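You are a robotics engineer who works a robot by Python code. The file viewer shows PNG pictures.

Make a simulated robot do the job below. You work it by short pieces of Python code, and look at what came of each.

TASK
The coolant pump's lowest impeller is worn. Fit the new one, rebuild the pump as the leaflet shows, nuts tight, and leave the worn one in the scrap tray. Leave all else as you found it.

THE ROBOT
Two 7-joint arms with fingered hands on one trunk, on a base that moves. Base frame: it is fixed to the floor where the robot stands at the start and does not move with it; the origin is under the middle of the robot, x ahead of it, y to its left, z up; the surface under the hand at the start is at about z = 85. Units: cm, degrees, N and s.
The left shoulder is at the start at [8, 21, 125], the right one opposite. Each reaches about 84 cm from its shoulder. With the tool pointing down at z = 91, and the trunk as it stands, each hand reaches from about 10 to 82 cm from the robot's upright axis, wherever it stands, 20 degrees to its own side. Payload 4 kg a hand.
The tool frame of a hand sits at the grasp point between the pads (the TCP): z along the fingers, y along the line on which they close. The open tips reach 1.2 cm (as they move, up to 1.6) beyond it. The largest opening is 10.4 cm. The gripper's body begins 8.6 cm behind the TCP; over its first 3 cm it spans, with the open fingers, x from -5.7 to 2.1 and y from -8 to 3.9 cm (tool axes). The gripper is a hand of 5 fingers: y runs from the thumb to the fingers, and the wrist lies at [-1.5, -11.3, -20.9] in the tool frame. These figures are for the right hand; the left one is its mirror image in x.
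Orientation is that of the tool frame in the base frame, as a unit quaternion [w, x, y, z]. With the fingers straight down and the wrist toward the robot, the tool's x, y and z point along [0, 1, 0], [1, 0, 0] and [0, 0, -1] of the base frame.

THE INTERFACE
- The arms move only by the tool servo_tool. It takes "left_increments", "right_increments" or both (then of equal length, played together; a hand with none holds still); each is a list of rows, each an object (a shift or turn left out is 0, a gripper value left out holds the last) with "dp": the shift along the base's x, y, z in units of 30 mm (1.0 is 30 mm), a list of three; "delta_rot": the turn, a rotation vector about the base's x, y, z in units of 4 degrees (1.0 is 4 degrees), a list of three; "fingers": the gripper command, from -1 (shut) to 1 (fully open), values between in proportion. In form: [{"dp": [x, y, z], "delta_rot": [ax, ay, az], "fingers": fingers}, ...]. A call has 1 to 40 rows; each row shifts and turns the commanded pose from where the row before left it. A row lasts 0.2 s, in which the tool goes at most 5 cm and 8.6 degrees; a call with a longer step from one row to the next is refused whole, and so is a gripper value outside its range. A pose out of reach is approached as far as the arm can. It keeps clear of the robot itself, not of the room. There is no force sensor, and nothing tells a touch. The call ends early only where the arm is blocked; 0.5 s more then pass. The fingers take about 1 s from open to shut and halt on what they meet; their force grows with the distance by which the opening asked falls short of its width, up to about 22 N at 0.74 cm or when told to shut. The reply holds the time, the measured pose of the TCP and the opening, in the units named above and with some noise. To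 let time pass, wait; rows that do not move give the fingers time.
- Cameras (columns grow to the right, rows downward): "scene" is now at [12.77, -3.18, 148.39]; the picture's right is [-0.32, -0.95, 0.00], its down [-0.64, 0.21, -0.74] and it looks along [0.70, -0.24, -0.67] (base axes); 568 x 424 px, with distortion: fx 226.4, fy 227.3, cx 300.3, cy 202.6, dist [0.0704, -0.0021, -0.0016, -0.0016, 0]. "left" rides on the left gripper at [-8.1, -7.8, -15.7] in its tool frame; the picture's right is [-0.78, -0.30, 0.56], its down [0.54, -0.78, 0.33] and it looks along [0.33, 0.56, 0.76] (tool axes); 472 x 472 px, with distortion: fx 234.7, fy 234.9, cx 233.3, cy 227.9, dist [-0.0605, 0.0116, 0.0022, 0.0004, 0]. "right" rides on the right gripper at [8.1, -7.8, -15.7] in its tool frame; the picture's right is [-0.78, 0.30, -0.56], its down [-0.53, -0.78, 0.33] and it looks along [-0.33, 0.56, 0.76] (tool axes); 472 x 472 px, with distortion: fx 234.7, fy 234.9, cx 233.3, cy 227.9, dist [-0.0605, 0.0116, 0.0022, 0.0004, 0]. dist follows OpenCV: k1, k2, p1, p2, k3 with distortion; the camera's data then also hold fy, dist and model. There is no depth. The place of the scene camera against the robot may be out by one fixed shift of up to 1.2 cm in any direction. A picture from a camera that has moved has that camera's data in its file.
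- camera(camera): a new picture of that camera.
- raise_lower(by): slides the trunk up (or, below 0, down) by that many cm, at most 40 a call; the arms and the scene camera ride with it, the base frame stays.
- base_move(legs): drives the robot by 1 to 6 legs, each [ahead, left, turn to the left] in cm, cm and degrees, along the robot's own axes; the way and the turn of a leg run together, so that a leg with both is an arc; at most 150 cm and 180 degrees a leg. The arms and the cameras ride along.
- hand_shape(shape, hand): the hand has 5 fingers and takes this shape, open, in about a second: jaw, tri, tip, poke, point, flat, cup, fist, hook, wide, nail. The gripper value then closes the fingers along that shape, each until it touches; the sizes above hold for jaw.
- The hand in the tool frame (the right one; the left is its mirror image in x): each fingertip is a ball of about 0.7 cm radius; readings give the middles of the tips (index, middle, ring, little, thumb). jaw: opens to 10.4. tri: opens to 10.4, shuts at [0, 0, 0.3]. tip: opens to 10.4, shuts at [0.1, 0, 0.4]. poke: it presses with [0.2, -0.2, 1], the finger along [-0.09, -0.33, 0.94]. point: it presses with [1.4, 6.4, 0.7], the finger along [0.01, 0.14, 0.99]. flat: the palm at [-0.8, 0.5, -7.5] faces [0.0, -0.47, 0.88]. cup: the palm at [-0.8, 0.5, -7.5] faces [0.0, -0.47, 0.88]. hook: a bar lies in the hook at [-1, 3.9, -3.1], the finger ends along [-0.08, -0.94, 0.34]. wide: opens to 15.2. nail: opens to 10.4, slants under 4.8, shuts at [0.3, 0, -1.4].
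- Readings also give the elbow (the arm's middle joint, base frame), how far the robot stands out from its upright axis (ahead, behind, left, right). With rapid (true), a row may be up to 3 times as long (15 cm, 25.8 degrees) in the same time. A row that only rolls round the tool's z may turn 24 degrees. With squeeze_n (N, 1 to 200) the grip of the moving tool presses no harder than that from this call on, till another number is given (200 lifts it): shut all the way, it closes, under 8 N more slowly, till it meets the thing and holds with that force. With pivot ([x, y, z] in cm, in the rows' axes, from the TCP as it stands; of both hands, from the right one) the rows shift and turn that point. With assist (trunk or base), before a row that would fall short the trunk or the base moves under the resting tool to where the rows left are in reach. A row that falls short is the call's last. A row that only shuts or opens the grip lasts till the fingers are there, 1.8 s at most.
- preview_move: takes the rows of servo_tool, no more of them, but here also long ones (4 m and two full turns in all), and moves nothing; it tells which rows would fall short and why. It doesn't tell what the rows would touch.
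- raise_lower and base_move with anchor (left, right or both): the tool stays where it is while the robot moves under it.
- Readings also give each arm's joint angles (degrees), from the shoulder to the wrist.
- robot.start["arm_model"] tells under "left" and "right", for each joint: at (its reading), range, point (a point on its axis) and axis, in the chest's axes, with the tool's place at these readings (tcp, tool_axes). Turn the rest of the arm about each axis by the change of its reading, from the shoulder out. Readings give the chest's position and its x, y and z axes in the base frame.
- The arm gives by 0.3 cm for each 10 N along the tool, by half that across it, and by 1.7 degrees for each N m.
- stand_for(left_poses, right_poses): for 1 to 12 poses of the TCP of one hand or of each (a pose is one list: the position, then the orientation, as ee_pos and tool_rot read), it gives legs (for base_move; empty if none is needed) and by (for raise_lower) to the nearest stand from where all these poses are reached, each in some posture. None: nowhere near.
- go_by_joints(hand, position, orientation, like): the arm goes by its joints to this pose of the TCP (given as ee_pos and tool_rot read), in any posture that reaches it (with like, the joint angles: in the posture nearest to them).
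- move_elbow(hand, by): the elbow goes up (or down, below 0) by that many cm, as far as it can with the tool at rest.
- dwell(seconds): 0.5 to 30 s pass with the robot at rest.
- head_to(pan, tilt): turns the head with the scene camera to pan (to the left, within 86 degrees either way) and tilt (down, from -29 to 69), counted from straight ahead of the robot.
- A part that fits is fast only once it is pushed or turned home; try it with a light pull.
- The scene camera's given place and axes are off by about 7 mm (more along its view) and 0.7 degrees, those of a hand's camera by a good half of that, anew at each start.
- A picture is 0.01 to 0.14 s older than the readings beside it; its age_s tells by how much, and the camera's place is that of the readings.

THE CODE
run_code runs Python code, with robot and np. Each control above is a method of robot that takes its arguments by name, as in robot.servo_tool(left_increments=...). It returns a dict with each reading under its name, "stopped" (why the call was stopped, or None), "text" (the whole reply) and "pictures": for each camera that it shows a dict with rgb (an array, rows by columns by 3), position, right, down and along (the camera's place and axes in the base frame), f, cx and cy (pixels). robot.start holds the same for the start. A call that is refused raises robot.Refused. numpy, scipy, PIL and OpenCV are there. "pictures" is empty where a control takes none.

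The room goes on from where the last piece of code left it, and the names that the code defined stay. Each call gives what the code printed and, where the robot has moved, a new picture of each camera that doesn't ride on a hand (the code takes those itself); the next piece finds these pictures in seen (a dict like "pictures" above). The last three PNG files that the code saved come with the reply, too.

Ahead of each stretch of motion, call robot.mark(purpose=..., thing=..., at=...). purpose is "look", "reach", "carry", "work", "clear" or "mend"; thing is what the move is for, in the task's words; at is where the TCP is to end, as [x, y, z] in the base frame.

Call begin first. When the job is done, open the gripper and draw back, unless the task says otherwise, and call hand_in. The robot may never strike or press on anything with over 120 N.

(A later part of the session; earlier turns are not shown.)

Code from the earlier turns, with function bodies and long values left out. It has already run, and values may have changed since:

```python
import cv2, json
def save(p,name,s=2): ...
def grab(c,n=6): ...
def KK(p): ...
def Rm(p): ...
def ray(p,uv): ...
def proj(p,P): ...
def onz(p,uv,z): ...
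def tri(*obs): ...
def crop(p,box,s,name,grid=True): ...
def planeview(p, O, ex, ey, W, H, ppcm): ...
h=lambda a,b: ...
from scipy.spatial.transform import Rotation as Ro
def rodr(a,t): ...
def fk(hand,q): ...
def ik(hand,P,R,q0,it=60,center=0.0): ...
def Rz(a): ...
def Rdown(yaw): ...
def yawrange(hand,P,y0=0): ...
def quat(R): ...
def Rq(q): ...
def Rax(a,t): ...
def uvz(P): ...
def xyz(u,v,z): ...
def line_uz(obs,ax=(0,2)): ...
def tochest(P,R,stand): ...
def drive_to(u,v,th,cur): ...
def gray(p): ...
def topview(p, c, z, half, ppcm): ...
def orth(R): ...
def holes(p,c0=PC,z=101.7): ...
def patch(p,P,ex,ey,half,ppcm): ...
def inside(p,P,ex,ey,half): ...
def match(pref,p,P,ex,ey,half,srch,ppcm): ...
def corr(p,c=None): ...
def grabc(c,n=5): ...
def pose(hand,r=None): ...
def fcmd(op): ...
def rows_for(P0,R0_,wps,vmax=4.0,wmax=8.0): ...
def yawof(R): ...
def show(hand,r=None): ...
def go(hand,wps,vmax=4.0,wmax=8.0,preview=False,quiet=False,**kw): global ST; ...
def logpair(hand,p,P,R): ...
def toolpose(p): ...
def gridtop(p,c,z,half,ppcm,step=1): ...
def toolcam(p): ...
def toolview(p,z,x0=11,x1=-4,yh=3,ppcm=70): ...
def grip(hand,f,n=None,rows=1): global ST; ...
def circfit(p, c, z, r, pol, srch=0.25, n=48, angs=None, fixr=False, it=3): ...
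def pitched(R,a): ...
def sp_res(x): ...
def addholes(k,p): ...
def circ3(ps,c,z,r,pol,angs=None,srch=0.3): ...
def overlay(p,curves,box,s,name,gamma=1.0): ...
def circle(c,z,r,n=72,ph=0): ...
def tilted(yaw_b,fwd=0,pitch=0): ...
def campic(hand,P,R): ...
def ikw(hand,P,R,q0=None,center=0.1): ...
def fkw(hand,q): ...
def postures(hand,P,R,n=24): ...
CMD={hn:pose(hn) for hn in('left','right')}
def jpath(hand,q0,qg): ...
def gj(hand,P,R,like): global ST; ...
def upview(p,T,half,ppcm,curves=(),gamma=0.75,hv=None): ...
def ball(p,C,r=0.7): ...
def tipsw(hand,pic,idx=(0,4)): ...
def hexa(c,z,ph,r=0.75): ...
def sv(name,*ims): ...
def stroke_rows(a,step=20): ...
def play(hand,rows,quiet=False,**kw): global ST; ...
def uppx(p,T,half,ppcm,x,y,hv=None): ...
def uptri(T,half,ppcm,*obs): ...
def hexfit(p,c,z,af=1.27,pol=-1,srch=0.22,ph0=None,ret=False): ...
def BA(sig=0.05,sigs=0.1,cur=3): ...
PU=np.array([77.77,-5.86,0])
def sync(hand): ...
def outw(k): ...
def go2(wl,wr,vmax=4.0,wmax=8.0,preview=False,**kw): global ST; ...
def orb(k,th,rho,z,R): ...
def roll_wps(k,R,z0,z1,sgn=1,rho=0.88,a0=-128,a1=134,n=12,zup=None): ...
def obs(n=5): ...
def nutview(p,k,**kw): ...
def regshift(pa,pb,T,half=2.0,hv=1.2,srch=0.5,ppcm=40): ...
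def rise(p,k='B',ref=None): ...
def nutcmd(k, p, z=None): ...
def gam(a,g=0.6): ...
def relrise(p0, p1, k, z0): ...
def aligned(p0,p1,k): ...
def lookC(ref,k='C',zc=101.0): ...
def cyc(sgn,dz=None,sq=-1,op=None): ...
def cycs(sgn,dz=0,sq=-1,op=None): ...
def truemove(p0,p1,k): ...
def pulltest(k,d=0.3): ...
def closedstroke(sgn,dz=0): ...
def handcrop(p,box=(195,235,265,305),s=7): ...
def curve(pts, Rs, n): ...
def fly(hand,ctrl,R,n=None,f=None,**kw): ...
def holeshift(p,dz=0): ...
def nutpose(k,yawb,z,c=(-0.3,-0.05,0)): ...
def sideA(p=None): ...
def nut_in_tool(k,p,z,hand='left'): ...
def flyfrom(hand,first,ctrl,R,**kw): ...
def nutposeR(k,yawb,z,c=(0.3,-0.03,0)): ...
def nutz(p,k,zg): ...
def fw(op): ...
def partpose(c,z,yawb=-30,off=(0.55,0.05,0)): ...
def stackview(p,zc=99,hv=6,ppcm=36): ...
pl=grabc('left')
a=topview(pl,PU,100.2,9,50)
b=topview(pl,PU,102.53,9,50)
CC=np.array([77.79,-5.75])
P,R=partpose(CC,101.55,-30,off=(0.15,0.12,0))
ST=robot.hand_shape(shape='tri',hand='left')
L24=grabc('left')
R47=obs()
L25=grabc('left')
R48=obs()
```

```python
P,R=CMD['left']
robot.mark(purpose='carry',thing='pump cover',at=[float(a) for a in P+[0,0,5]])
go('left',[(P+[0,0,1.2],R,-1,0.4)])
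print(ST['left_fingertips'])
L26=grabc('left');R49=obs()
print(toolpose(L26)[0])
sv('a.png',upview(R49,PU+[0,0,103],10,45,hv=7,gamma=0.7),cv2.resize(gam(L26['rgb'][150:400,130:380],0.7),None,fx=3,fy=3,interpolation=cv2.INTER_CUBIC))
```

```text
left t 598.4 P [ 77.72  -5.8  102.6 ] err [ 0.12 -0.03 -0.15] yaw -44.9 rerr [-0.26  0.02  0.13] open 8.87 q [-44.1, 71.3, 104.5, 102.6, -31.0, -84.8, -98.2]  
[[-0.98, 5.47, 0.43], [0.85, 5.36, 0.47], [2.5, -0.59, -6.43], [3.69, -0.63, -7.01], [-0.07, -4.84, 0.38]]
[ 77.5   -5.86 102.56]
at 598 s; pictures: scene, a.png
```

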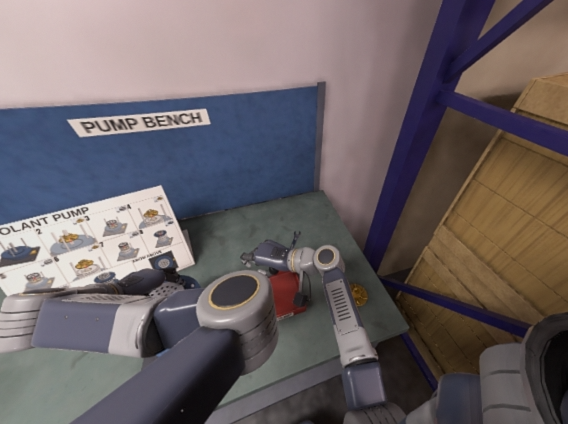

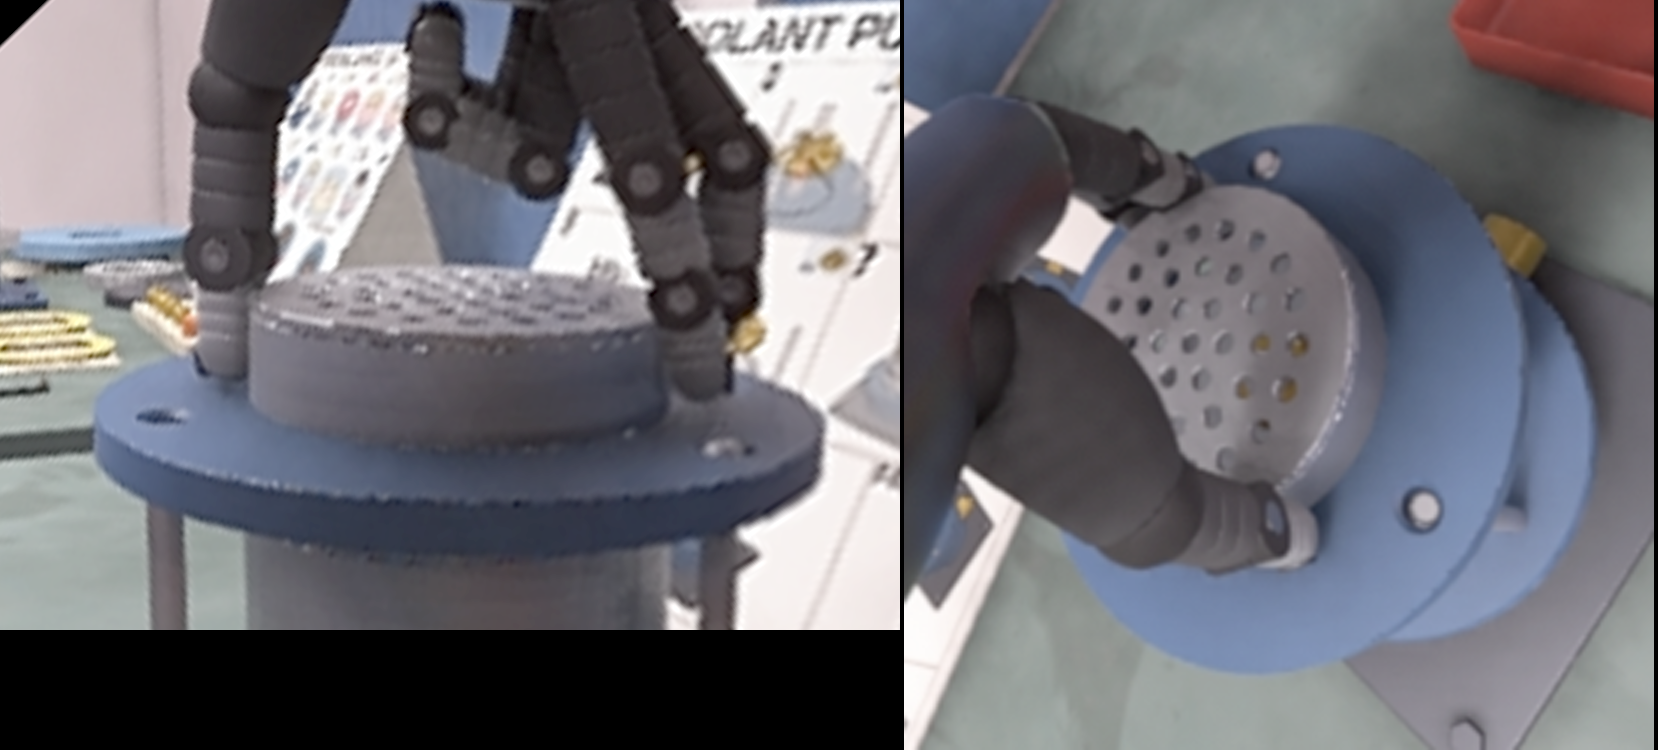

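```python
import time
time.sleep(1.0)
L27=grabc('left');R50=obs()
sv('a.png',np.vstack([upview(p,PU+[0,0,101.5],10,50,hv=5,gamma=0.7) for p in (R49,R50)]),np.vstack([cv2.resize(gam(p['rgb'][180:380,170:380],0.7),None,fx=2.5,fy=2.5,interpolation=cv2.INTER_CUBIC) for p in (L26,L27)]))
r=robot.camera(camera='left'); print({k:v for k,v in r.items() if k not in('pictures','text')})
```

```text
{'stopped': None, 'taken': ''}
at 598 s; pictures: a.png
```

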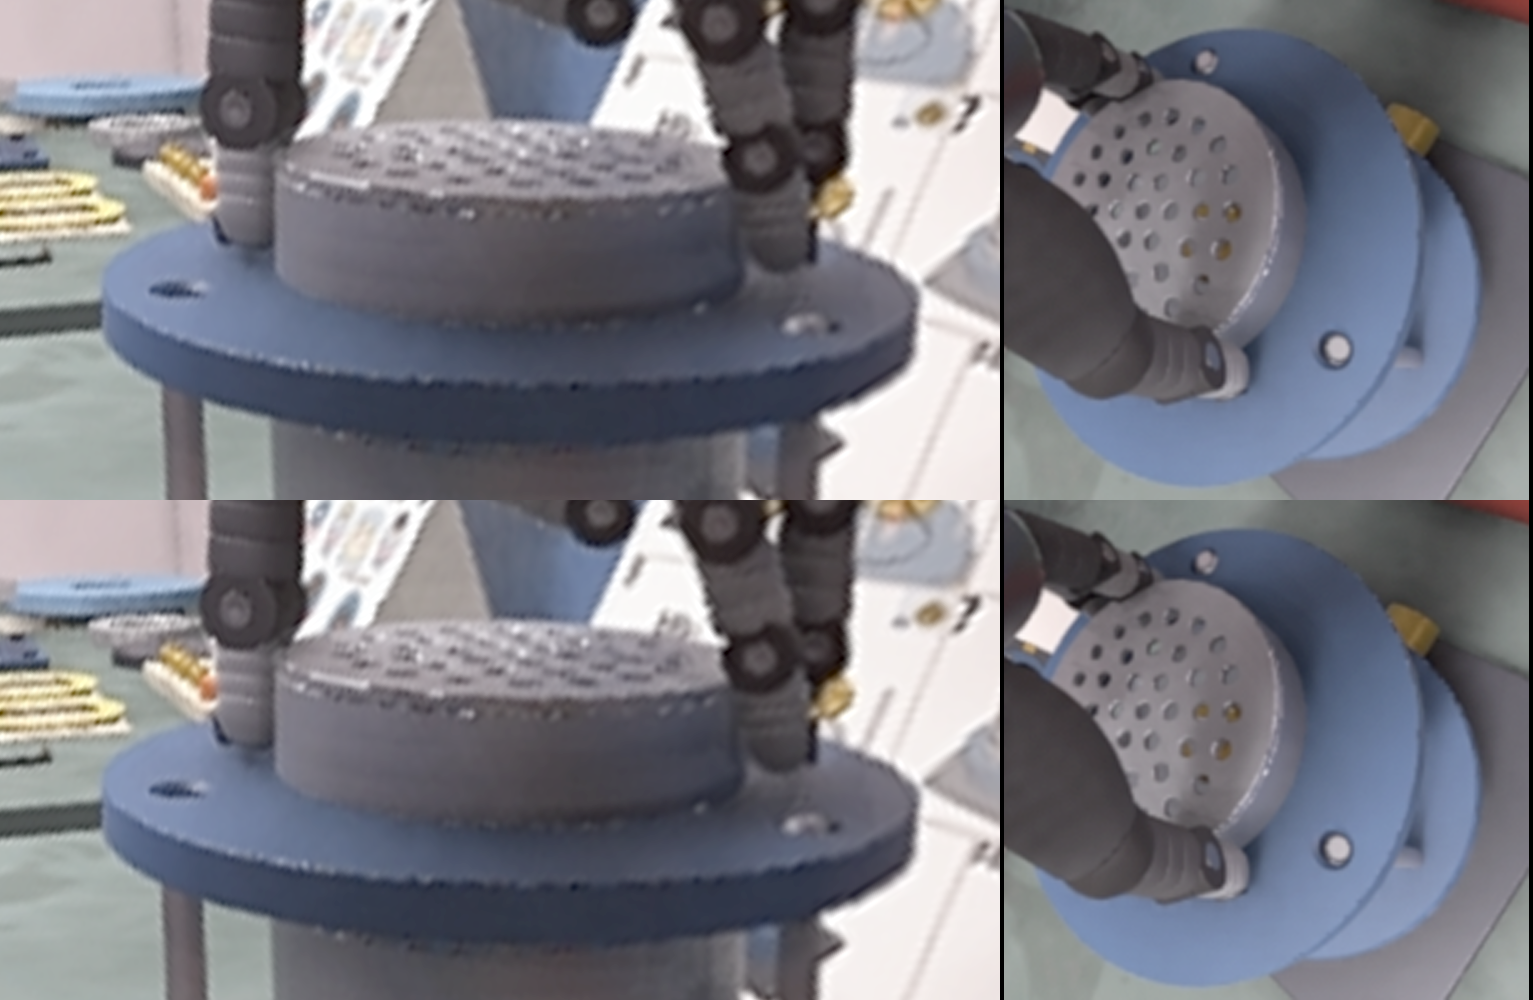

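```python
P,R=CMD['left']
go('left',[(P+[0,0,1.6],R,-1,0.4)])
print(ST['left_fingertips'])
L28=grabc('left');R51=obs()
print(toolpose(L28)[0])
sv('a.png',upview(R51,PU+[0,0,103],10,45,hv=7,gamma=0.7),cv2.resize(gam(L28['rgb'][150:400,130:380],0.7),None,fx=3,fy=3,interpolation=cv2.INTER_CUBIC))
```

```text
left t 599.6 P [ 77.49  -5.73 104.27] err [-0.11  0.04 -0.08] yaw -44.7 rerr [-0.15  0.06  0.28] open 8.87 q [-44.3, 72.6, 102.2, 104.2, -32.8, -86.7, -97.1]  
[[-0.98, 5.47, 0.43], [0.85, 5.36, 0.47], [2.46, -0.43, -6.48], [3.58, -0.49, -7.12], [-0.07, -4.84, 0.38]]
[ 77.5   -5.67 104.3 ]
at 600 s; pictures: scene, a.png
```

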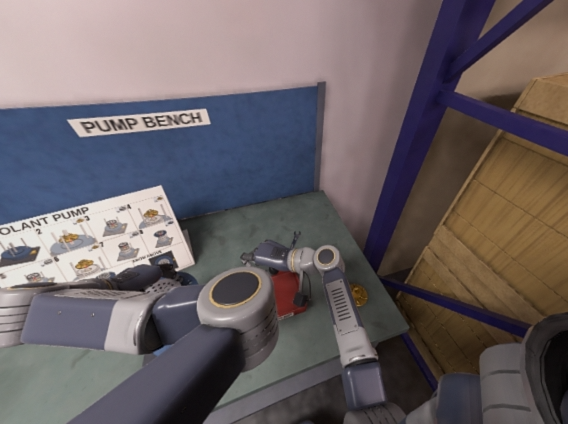

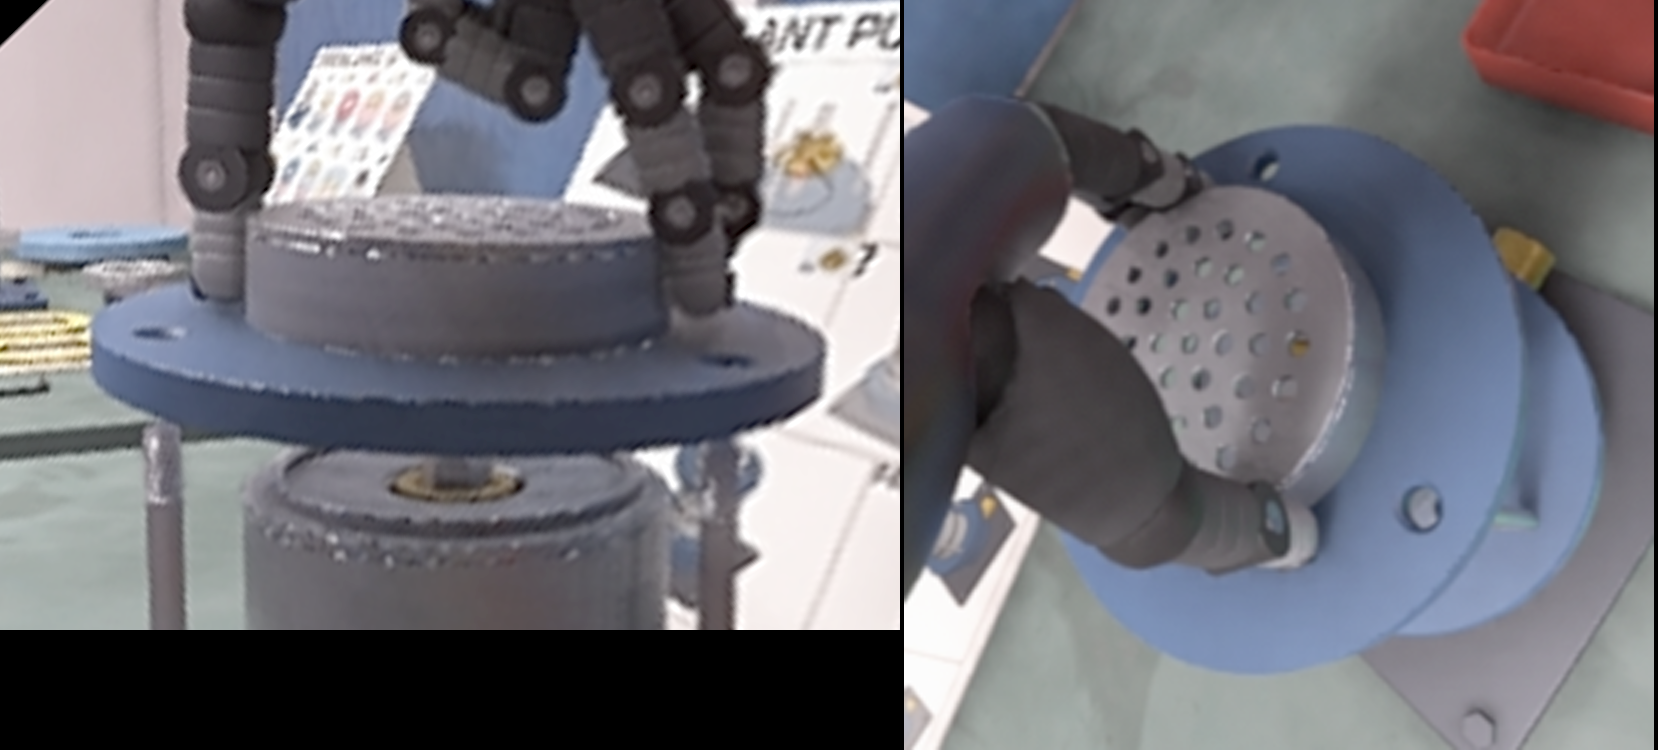

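```python
P,R=CMD['left']
cv_=xyz(3,28,0)
Pe,Re=partpose(cv_,89.0,-30,off=(0.15,0.35,0))
w=flyfrom('left',[(P+[0,0,0.7],R,-1),(P+[0,0,1.8],R,-1)],[P+[0,0,5],Pe*[1,1,0]+[0,0,112],Pe*[1,1,0]+[0,0,96],Pe],Re,n=24,f=-1)
print(np.round([uvz(a[0]) for a in w],1))
go('left',w,preview=True)
```

```text
[[ -0.5  -0.1 105. ]
 [ -0.5  -0.1 106.2]
 [ -0.5   0.  106.4]
 [ -0.5   0.3 106.7]
 [ -0.4   0.8 107.1]
 [ -0.3   1.7 107.4]
 [ -0.2   3.  107.8]
 [  0.    4.8 108. ]
 [  0.2   6.8 108.2]
 [  0.5   9.2 108.1]
 [  0.8  11.7 107.9]
 [  1.1  14.3 107.4]
 [  1.4  16.9 106.6]
 [  1.6  19.3 105.5]
 [  1.9  21.4 104.2]
 [  2.1  23.3 102.7]
 [  2.3  24.8 101. ]
 [  2.4  25.9  99.2]
 [  2.5  26.8  97.5]
 [  2.5  27.3  95.7]
 [  2.6  27.7  94.1]
 [  2.6  27.9  92.6]
 [  2.6  28.   91.4]
 [  2.6  28.   90.4]
 [  2.6  28.   89.6]
 [  2.6  28.   89. ]]
26 every row is in reach
left fingertips at the last pose, as now bent (base frame): [[91.1, 15.9, 88.5], [92.4, 17.3, 88.5], [89.4, 22.6, 95.4], [90.2, 23.5, 96.0], [84.5, 24.0, 88.6]]
at 600 s; pictures: scene
```

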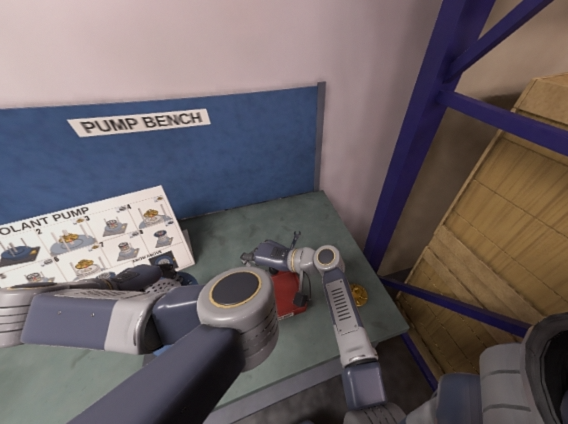

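```python
robot.mark(purpose='carry',thing='pump cover',at=[float(a) for a in Pe+[0,0,-1.7]])
go('left',w+[(Pe+[0,0,-0.6],Re,-1),(Pe+[0,0,-1.0],Re,-1)])
print(ST['left_fingertips'])
L29=grabc('left');R52=obs()
print(toolpose(L29)[0])
sv('a.png',upview(R52,PU+[0,0,96],10,45,hv=9,gamma=0.7),cv2.resize(gam(L29['rgb'],0.7),None,fx=2,fy=2,interpolation=cv2.INTER_CUBIC))
```

```text
left t 605.5 P [87.94 20.79 87.87] err [ 0.02  0.23 -0.13] yaw -44.8 rerr [0.   0.   0.18] open 9.2 q [24.3, 59.1, 92.6, 34.9, -33.6, -71.9, -110.1]  
[[-0.88, 5.63, 0.42], [0.88, 5.23, 0.48], [2.5, -0.39, -6.57], [3.58, -0.49, -7.12], [-0.09, -4.93, 0.24]]
[87.82 20.77 87.94]
at 605 s; pictures: scene, a.png
```

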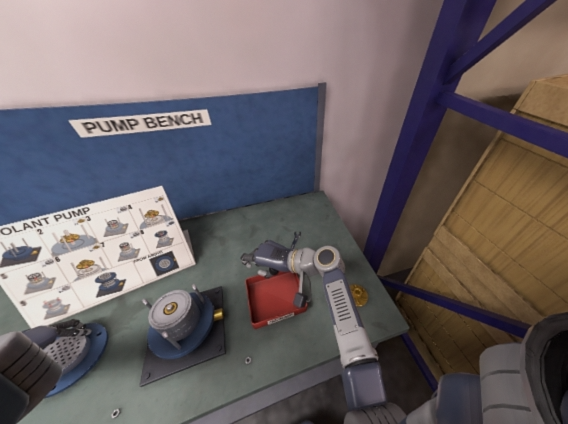

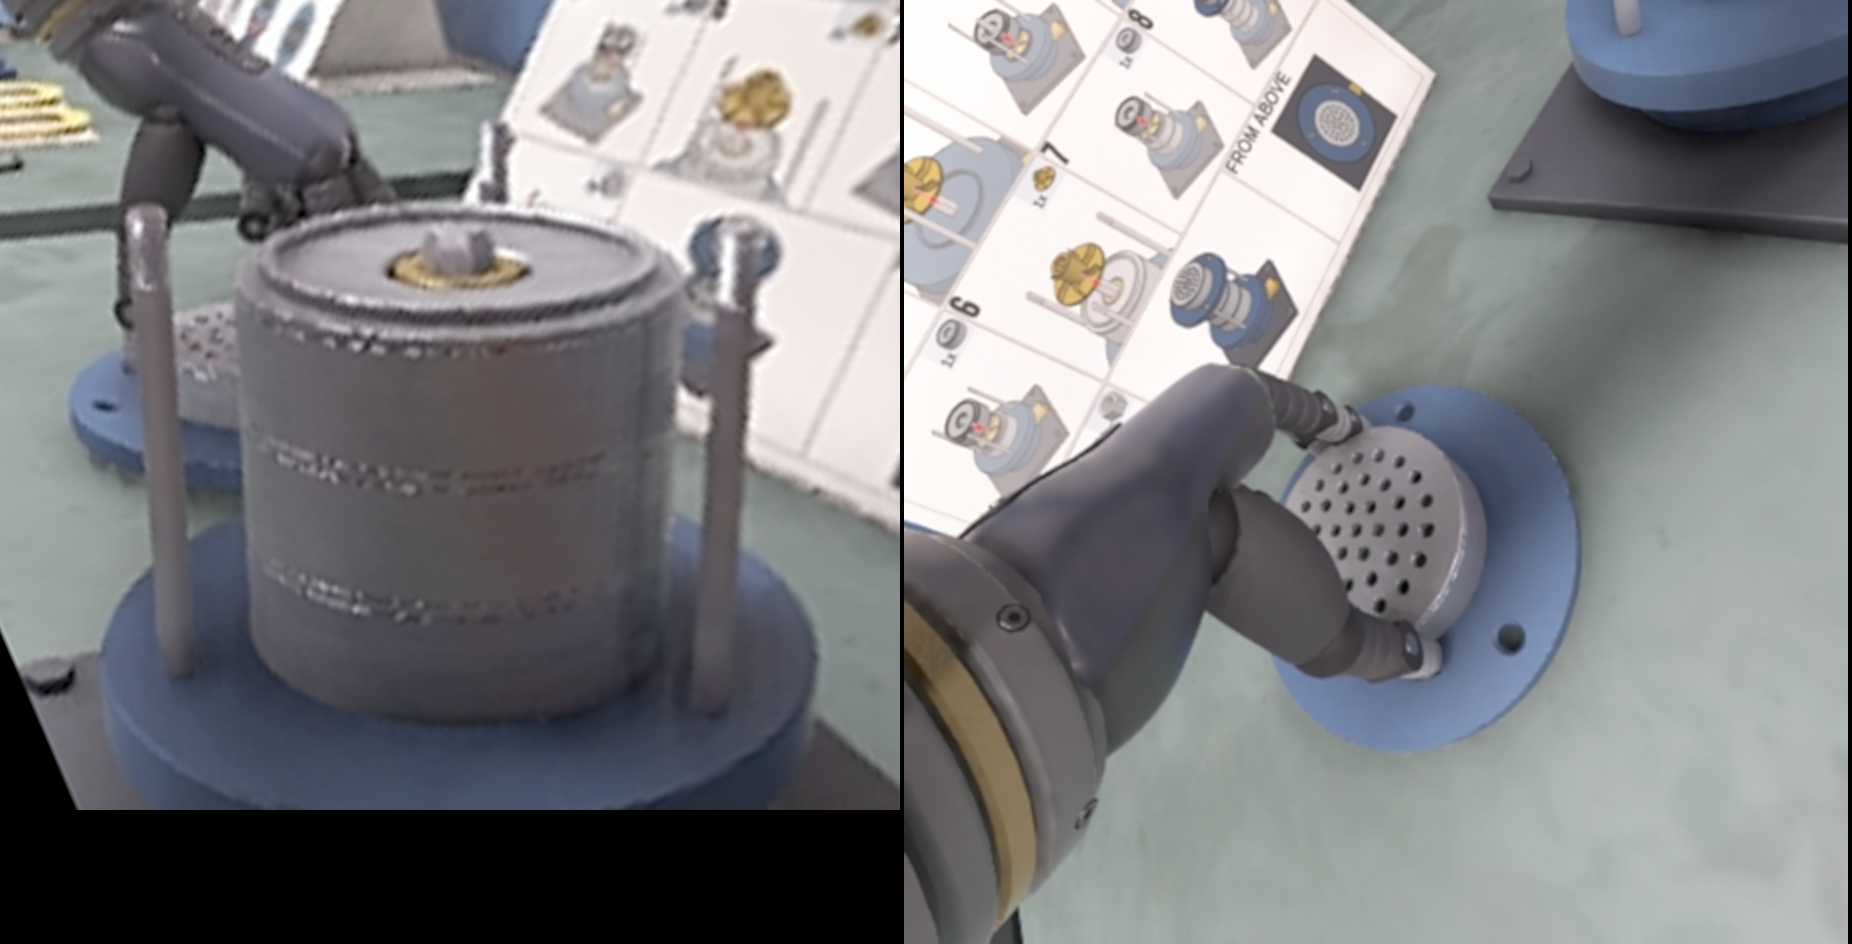

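```python
for z in (86.05,86.4,86.8):
    print(z,circfit(L29,cv_,z,8.0,0,srch=0.5,angs=np.arange(130,330,5)))
cs=[circle(PU,z,4.7) for z in (90.2,93.2,96.2,99.2)]+[circle(PU,99.5,4.2),circle(PU,100.1,0.7),circle(PU,99.3,1.4),circle(PU,90.2,8.0)]
sv('a.png',upview(R52,PU+[0,0,96],9,60,cs,hv=8,gamma=0.7))
sv('b.png',np.vstack([cv2.resize(gam(p['rgb'][180:390,170:380],0.7),None,fx=3,fy=3,interpolation=cv2.INTER_CUBIC) for p in (L28,)]),np.vstack([cv2.resize(gam(p['rgb'][180:390,170:380],0.7),None,fx=3,fy=3,interpolation=cv2.INTER_CUBIC) for p in (L29,)]))
```

```text
86.05 (array([88.32, 20.81, 86.05]), np.float64(8.052998680623324), np.float64(0.02151633206956305), 37)
86.4 (array([88.2 , 20.79, 86.4 ]), np.float64(8.008677021976824), np.float64(0.028382255978456783), 39)
86.8 (array([88.25, 20.76, 86.8 ]), np.float64(8.114895232042354), np.float64(0.031804147661113724), 38)
at 605 s; pictures: a.png, b.png
```

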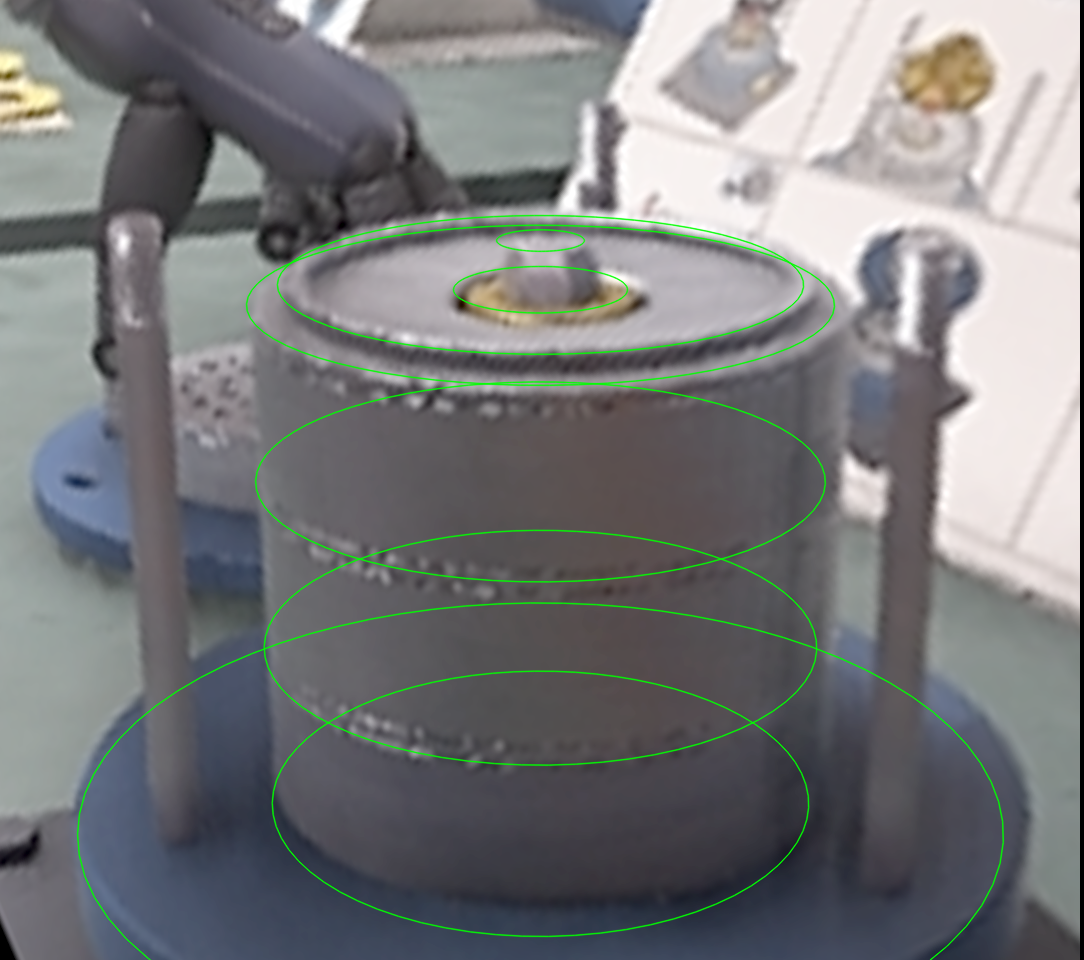

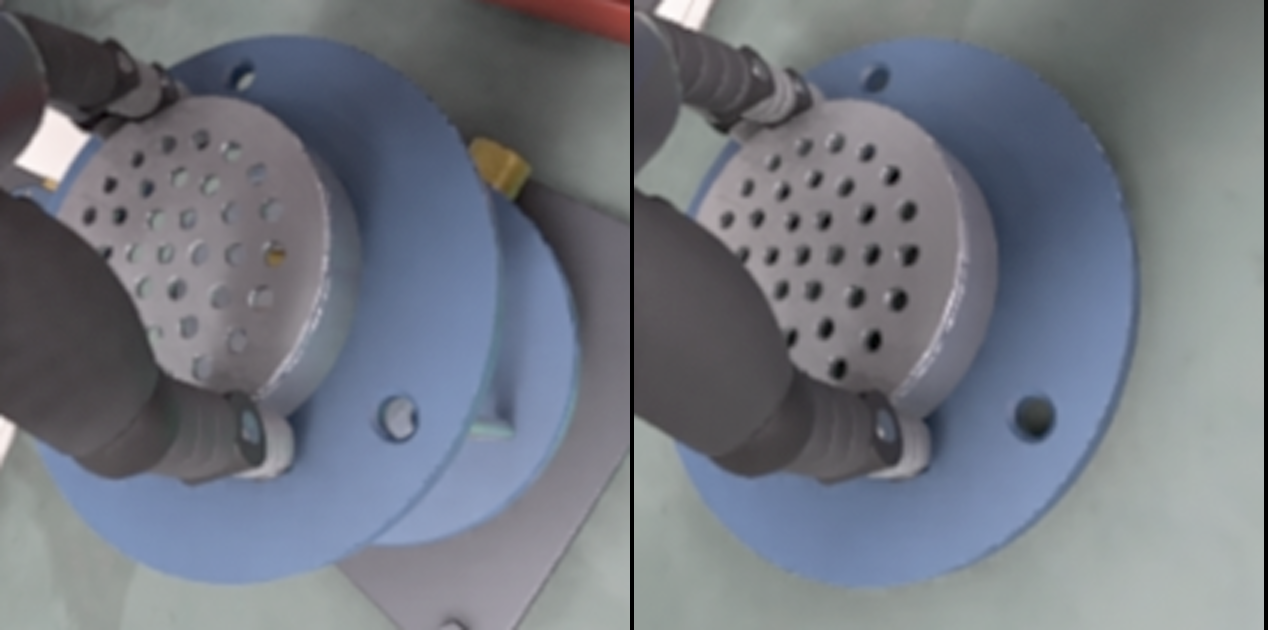

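```python
P,R=CMD['left']
go('left',[(P+[0,0,-0.4],R,-1),(P+[0,0,-0.65],R,-1)],quiet=True)
L30=grabc('left',3);COVERSET=toolpose(L30);print(COVERSET[0],ST['left_fingertips'])
P,R=CMD['left'];COVERCMD=(P.copy(),R.copy())
robot.mark(purpose='clear',thing='pump cover',at=[float(a) for a in P+[0,0,4]])
go('left',[(P,R,1.0)],quiet=True)
print(ST['left_fingertips'])
Pe,Re=partpose(PU,102.6,-30,off=(0.15,0.1,0))
robot.mark(purpose='reach',thing='top chamber',at=[float(a) for a in Pe+[0,0,-4.6]])
w=flyfrom('left',[(P+[0,0,1.0],R,1.0),(P+[0,0,3],R,1.0)],[P+[0,0,20],Pe+[0,8,8],Pe+[0,0,4],Pe],Re,n=14,f=1.0)
print(np.round([uvz(a[0]) for a in w],1))
go('left',w)
L31=grabc('left');R53=grabc('right')
print(toolpose(L31)[0]-Pe)
sv('a.png',gam(gridtop(L31,PU,99.2,9,50),0.8),cv2.resize(gam(L31['rgb'],0.7),None,fx=2,fy=2,interpolation=cv2.INTER_CUBIC))
```

```text
[87.88 20.83 87.48] [[-0.88, 5.63, 0.42], [0.88, 5.23, 0.48], [2.5, -0.39, -6.57], [3.58, -0.49, -7.12], [-0.09, -4.93, 0.24]]
[[-0.83, 5.73, 0.26], [0.86, 5.84, 0.33], [2.41, -0.63, -5.67], [3.64, -0.76, -6.26], [0.03, -5.95, 0.03]]
[[  2.6  28.   88.4]
 [  2.6  28.   90.4]
 [  2.6  27.9  92.8]
 [  2.4  27.1  95.8]
 [  2.   25.5  99.1]
 [  1.5  22.9 102.1]
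 [  0.8  19.5 104.5]
 [  0.2  15.6 106.1]
 [ -0.3  11.5 107. ]
 [ -0.6   7.8 107.2]
 [ -0.8   4.8 106.8]
 [ -0.8   2.5 106. ]
 [ -0.7   1.  105. ]
 [ -0.6   0.2 104. ]
 [ -0.5  -0.1 103.2]
 [ -0.5  -0.2 102.6]]
left t 611.9 P [ 77.67  -5.88 102.48] err [ 0.08  0.02 -0.12] yaw -45.0 rerr [0.   0.   0.03] open 9.59 q [-44.6, 71.3, 104.6, 102.9, -31.0, -84.3, -98.1]  
[-0.25  0.02 -0.04]
at 614 s; pictures: scene, a.png
```

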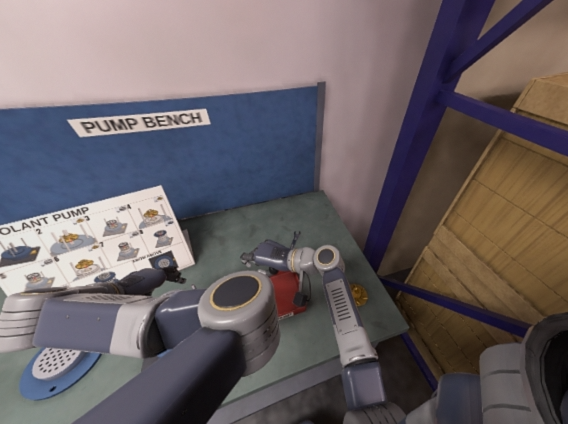

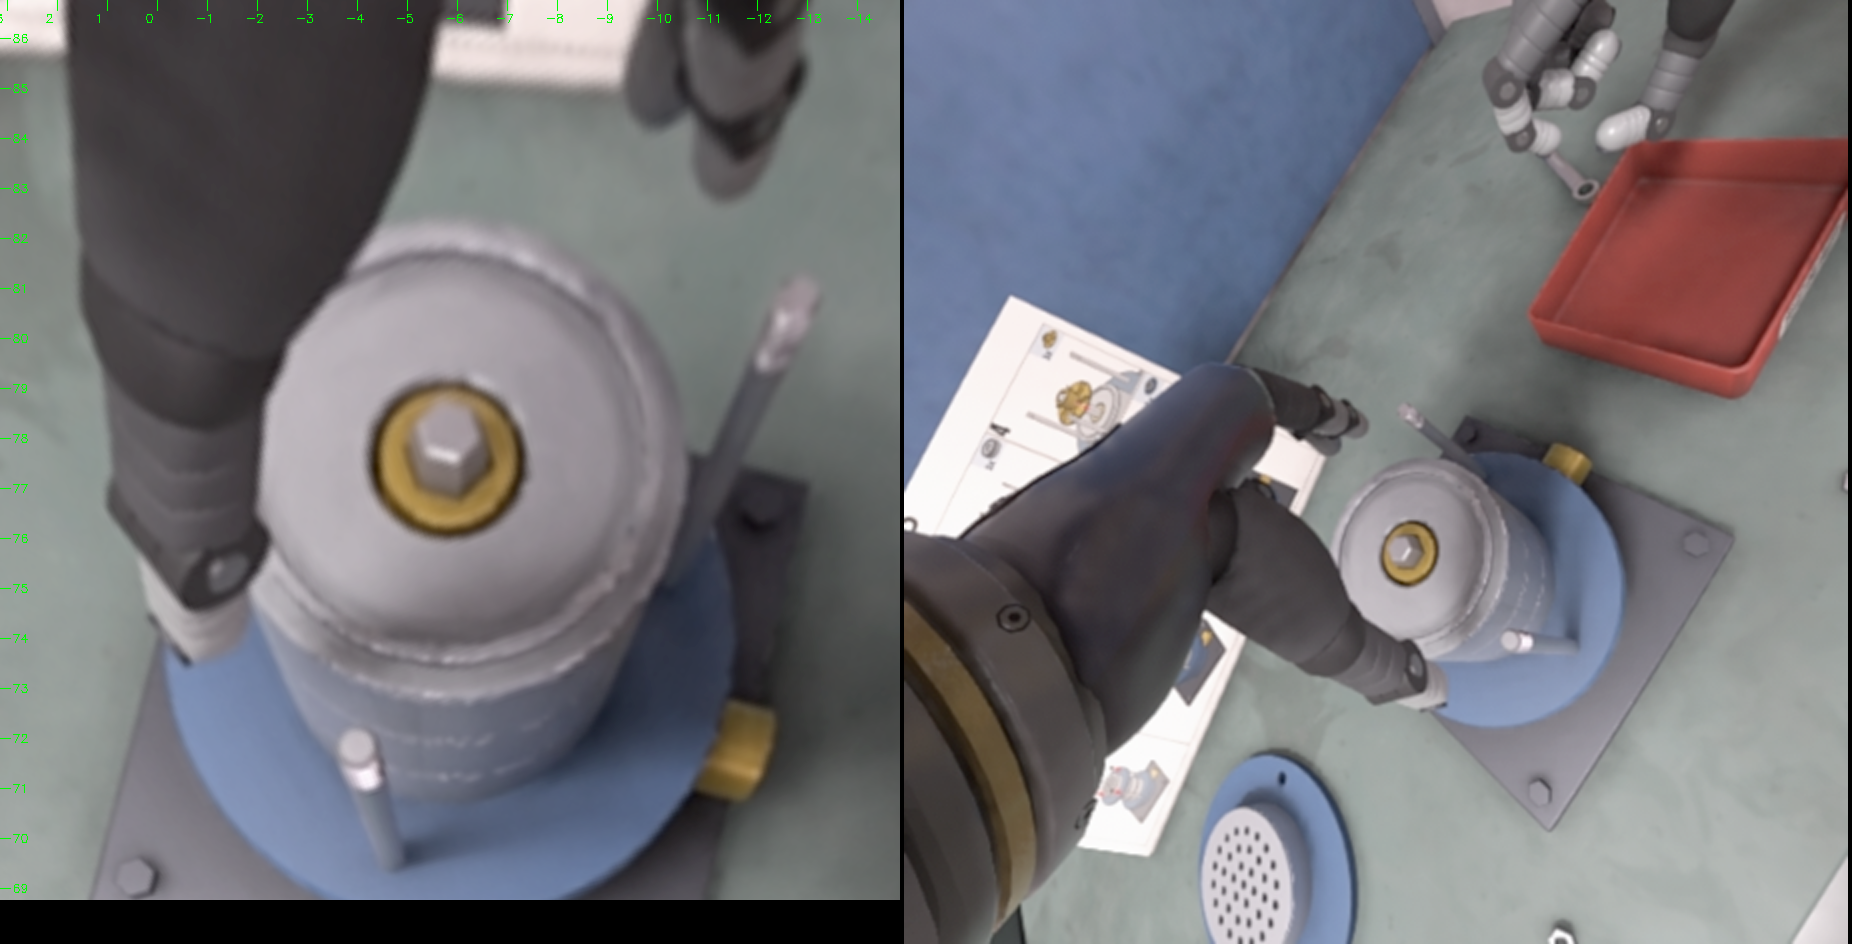

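```python
def prev_to(hand,P,R):
    P0,R0_=CMD[hand];rv=Ro.from_matrix(R@R0_.T).as_rotvec(degrees=True)
    return robot.preview_move(**{hand+'_increments':[{'dp':[float(a) for a in (P-P0)/3],'delta_rot':[float(a) for a in rv/4]}]})['text'].split('\n')[0]
for uv in [(-13,36),(-13,47.5),(-1.5,43),(-2,44),(8,14.5),(-3,15)]:
    P,R=partpose(xyz(*uv,0),86.6,-30,off=(0.15,0.1,0));print(uv,prev_to('left',P,R))
print(circfit(L31,[77.62,-5.83],99.2,1.6,1,srch=0.15), circfit(L31,[77.62,-5.83],99.3,1.42,-1,srch=0.15))
print(circfit(L31,[77.62,-5.83],99.1,4.7,0,srch=0.2,angs=np.arange(-120,20,5)))
```

```text
(-13, 36) every row is in reach
(-13, 47.5) left hand would fall short: row 1 (row 1: joint 4 at its end (1 is at the shoulder); short by 5.0 cm and 0.0 degrees; the last pose is in reach with the trunk moved by -15.0 cm; with assist the robot looks for a place from which the rows are in reach)
(-1.5, 43) left hand would fall short: row 1 (row 1: joint 4 at its end (1 is at the shoulder); short by 5.7 cm and 0.0 degrees; the last pose is in reach with the trunk moved by -15.0 cm; with assist the robot looks for a place from which the rows are in reach)
(-2, 44) left hand would fall short: row 1 (row 1: joint 4 at its end (1 is at the shoulder); short by 6.4 cm and 0.0 degrees; the last pose is in reach with the trunk moved by -20.0 cm; with assist the robot looks for a place from which the rows are in reach)
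(8, 14.5) every row is in reach
(-3, 15) every row is in reach
(array([77.59, -5.8 , 99.2 ]), np.float64(1.5875695631644438), np.float64(0.008372168862176399), 48) (array([77.54, -5.81, 99.3 ]), np.float64(1.342777248877126), np.float64(0.007992961786419284), 48)
(array([77.67, -5.87, 99.1 ]), np.float64(4.76418248538593), np.float64(0.014913923837000631), 21)
at 617 s; pictures: scene
```

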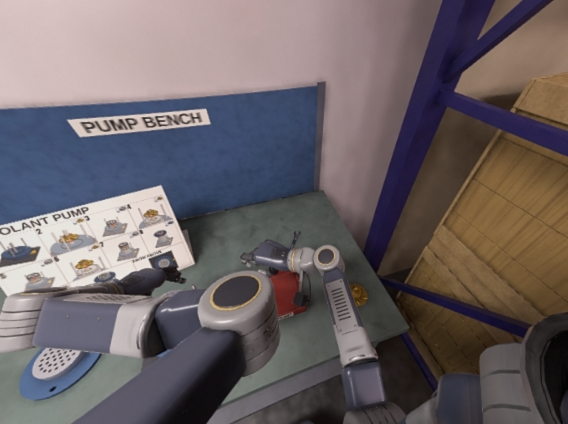

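```python
for uv in [(-13,36),(-13,47.5),(-1.5,44)]:
  for yb in (0,20,40):
    P,R=partpose(xyz(*uv,0),86.6,yb,off=(0.15,0.1,0));print(uv,yb,prev_to('left',P,R)[:130])
```

```text
(-13, 36) 0 every row is in reach
(-13, 36) 20 every row is in reach
(-13, 36) 40 every row is in reach
(-13, 47.5) 0 every row is in reach
(-13, 47.5) 20 every row is in reach
(-13, 47.5) 40 every row is in reach
(-1.5, 44) 0 left hand would fall short: row 1 (row 1: joint 4 at its end (1 is at the shoulder); short by 0.7 cm and 0.0 degrees; the last pos
(-1.5, 44) 20 every row is in reach
(-1.5, 44) 40 every row is in reach
at 620 s; pictures: scene
```

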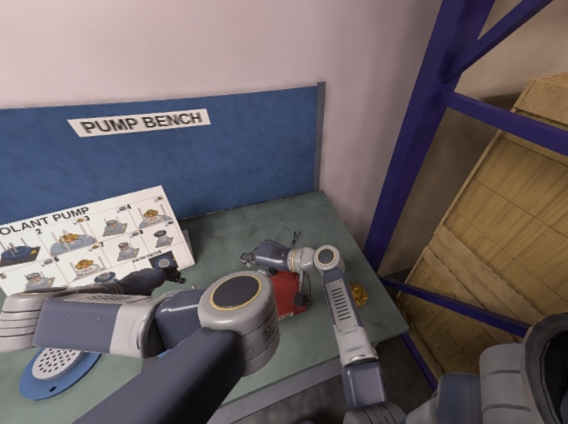

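```python
P,R=CMD['left']
Pg=P+[0.12,0,0];Pg[2]=98.1
robot.mark(purpose='reach',thing='top chamber',at=[float(a) for a in Pg])
go('left',[(Pg+[0,0,2.2],R,1.0,3),(Pg,R,1.0,1.2)],quiet=True)
print(ST['left_fingertips'])
grip('left',-1,200)
print(ST['left_fingertips'])
L32=grabc('left',3);R54=grabc('right',3);print(toolpose(L32)[0]-Pg)
robot.mark(purpose='carry',thing='top chamber',at=[float(a) for a in xyz(-1.5,44.5,86.7)])
go('left',[(Pg+[0,0,1.2],R,-1,0.4),(Pg+[0,0,3.0],R,-1,0.9)])
print(ST['left_fingertips'])
L33=grabc('left',3);R55=grabc('right')
sv('a.png',upview(R54,PU+[0,0,100],10,45,hv=8,gamma=0.7),upview(R55,PU+[0,0,100],10,45,hv=8,gamma=0.7))
sv('b.png',*[cv2.resize(gam(p['rgb'][180:390,170:380],0.7),None,fx=3,fy=3,interpolation=cv2.INTER_CUBIC) for p in (L32,L33)])
```

```text
[[-0.94, 5.87, 0.26], [0.92, 6.01, 0.29], [2.5, -0.72, -5.47], [3.64, -0.76, -6.26], [0.03, -5.95, 0.03]]
left t 622.5 P [77.7  -5.99 98.19] err [-0.01 -0.09  0.09] yaw -44.9 rerr [-0.27 -0.24  0.13] open 9.06 q [-43.8, 67.0, 109.4, 97.9, -25.7, -79.8, -100.6]  
[-0.87, 5.55, 0.39] [-0.1, -5.11, 0.3]
[[-0.87, 5.55, 0.39], [0.93, 5.35, 0.36], [2.47, -0.66, -6.1], [3.43, -0.85, -6.75], [-0.1, -5.11, 0.3]]
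[-0.12  0.04  0.01]
left t 624.0 P [ 77.73  -5.82 101.06] err [ 0.02  0.08 -0.04] yaw -45.0 rerr [0.06 0.15 0.03] open 9.07 q [-44.1, 69.8, 106.3, 101.0, -29.2, -82.8, -99.0]  
[[-0.87, 5.55, 0.39], [0.93, 5.35, 0.36], [2.5, -0.54, -6.48], [3.67, -0.61, -7.03], [-0.02, -5.01, 0.27]]
at 624 s; pictures: scene, a.png, b.png
```

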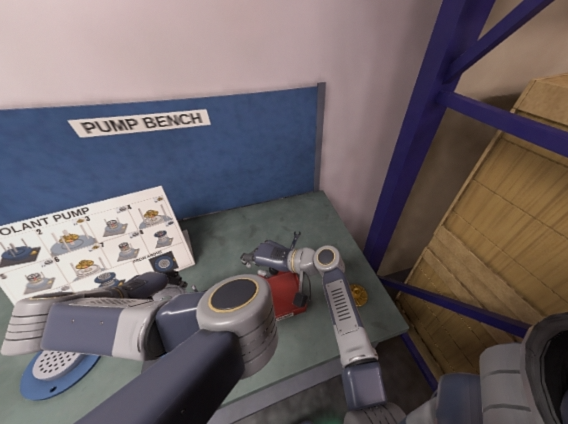

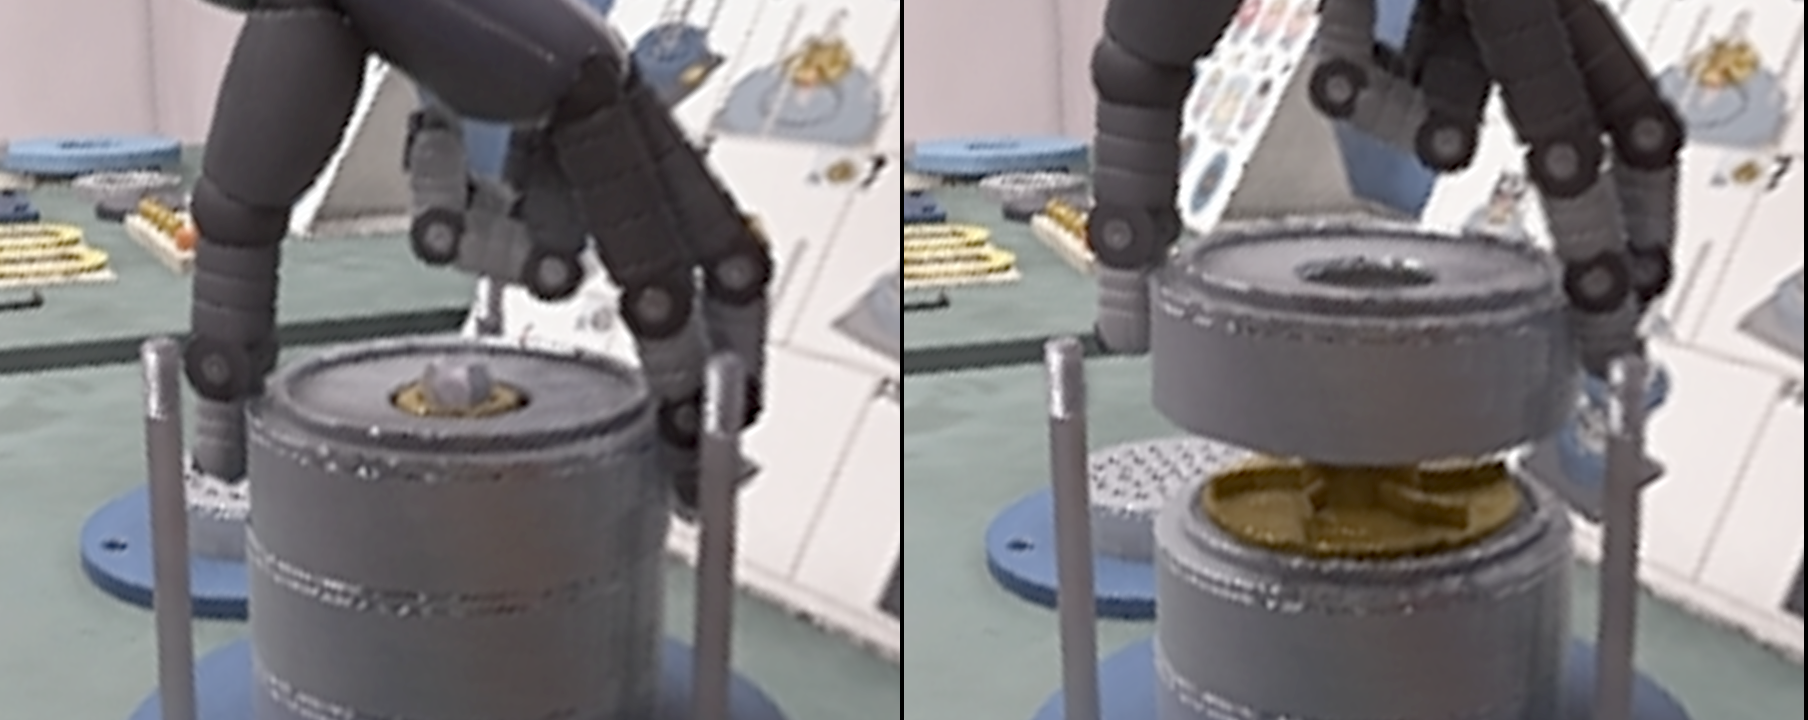

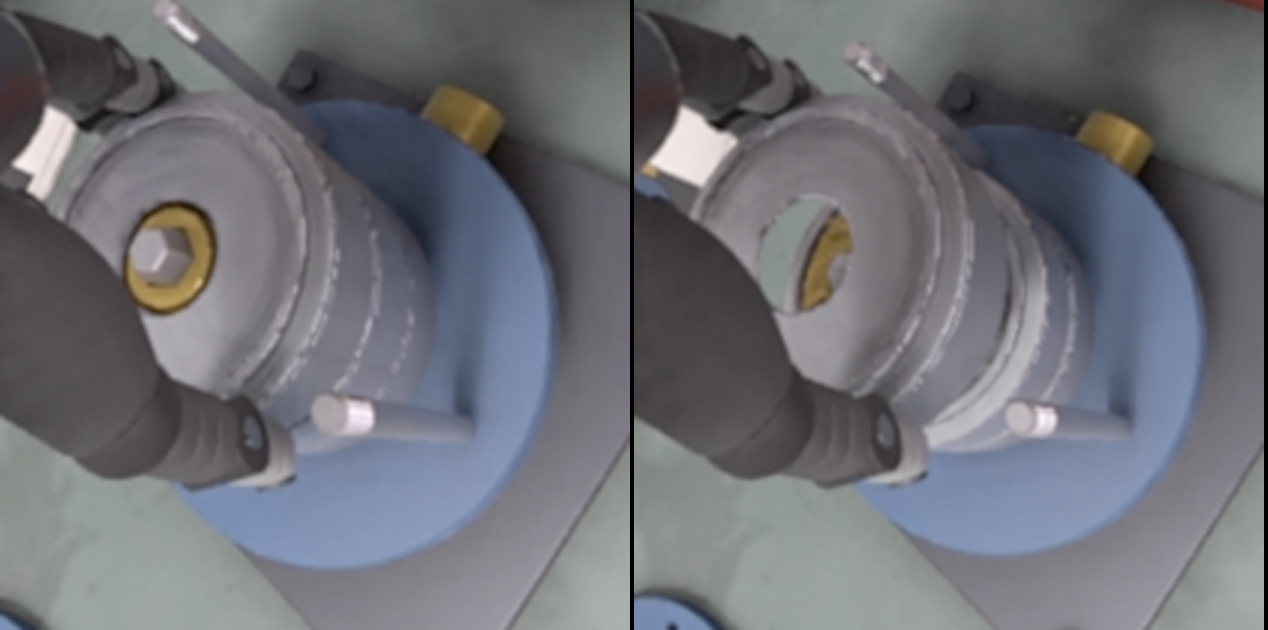

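```python
def carry_down(hand,Pe,Re,zsafe=106,n=None,f=-1,first=None,soft=(1.6,0.8,0.3,0.0),side=8):
    P,R=CMD[hand]
    first=first if first is not None else [(P*[1,1,0]+[0,0,zsafe-1.5],R,f,1.8)]
    P1=first[-1][0]
    w=flyfrom(hand,first,[P1*[1,1,0]+[0,0,zsafe+2.5],Pe*[1,1,0]+[0,0,zsafe+4],Pe+[0,0,8],Pe+[0,0,soft[0]]],Re,n=n,f=f)
    return w+[(Pe+[0,0,s],Re,f) for s in soft[1:]]
SPOT={'ch3':(-1.5,44.5),'ch2':(-13,47.5),'ch1':(-13,36),'im3':(8,14.5),'im2':(-3,15)}
Pe,Re=partpose(xyz(*SPOT['ch3'],0),86.75,20,off=(0.15,0.25,0))
w=carry_down('left',Pe,Re,n=22)
print(np.round([uvz(a[0]) for a in w],1))
go('left',w)
print(ST['left_fingertips'])
L34=grabc('left');R56=grabc('right');print(toolpose(L34)[0]-Pe)
SET={'ch3':(Pe.copy(),Re.copy())}
sv('a.png',upview(R56,PU+[0,0,98],7,64,hv=5,gamma=0.7),cv2.resize(gam(L34['rgb'],0.7),None,fx=1.5,fy=1.5,interpolation=cv2.INTER_CUBIC))
```

```text
[[ -0.4  -0.2 104.5]
 [ -0.4  -0.  104.8]
 [ -0.4   0.5 105.3]
 [ -0.4   1.6 105.7]
 [ -0.5   3.4 106.2]
 [ -0.6   5.9 106.5]
 [ -0.7   9.2 106.8]
 [ -0.8  13.1 106.8]
 [ -0.9  17.4 106.6]
 [ -1.   21.8 106.1]
 [ -1.2  26.2 105.3]
 [ -1.3  30.4 104.1]
 [ -1.4  34.1 102.7]
 [ -1.5  37.2 101. ]
 [ -1.5  39.6  99.2]
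 [ -1.6  41.5  97.4]
 [ -1.6  42.7  95.5]
 [ -1.7  43.5  93.8]
 [ -1.7  44.   92.2]
 [ -1.7  44.2  90.8]
 [ -1.7  44.3  89.8]
 [ -1.7  44.3  88.9]
 [ -1.7  44.3  88.4]
 [ -1.7  44.3  87.6]
 [ -1.7  44.3  87. ]
 [ -1.7  44.3  86.8]]
left t 630.4 P [88.11 37.53 87.  ] err [0.15 0.18 0.25] yaw 5.0 rerr [ 0.43 -0.55  0.03] open 9.0 q [40.0, 59.3, 92.2, 26.1, -34.6, -44.0, -77.6]  
[[-0.92, 5.68, 0.26], [0.84, 5.49, 0.34], [2.48, -0.39, -6.49], [3.67, -0.61, -7.03], [-0.02, -4.91, 0.31]]
[0.14 0.03 0.24]
at 630 s; pictures: scene, a.png
```

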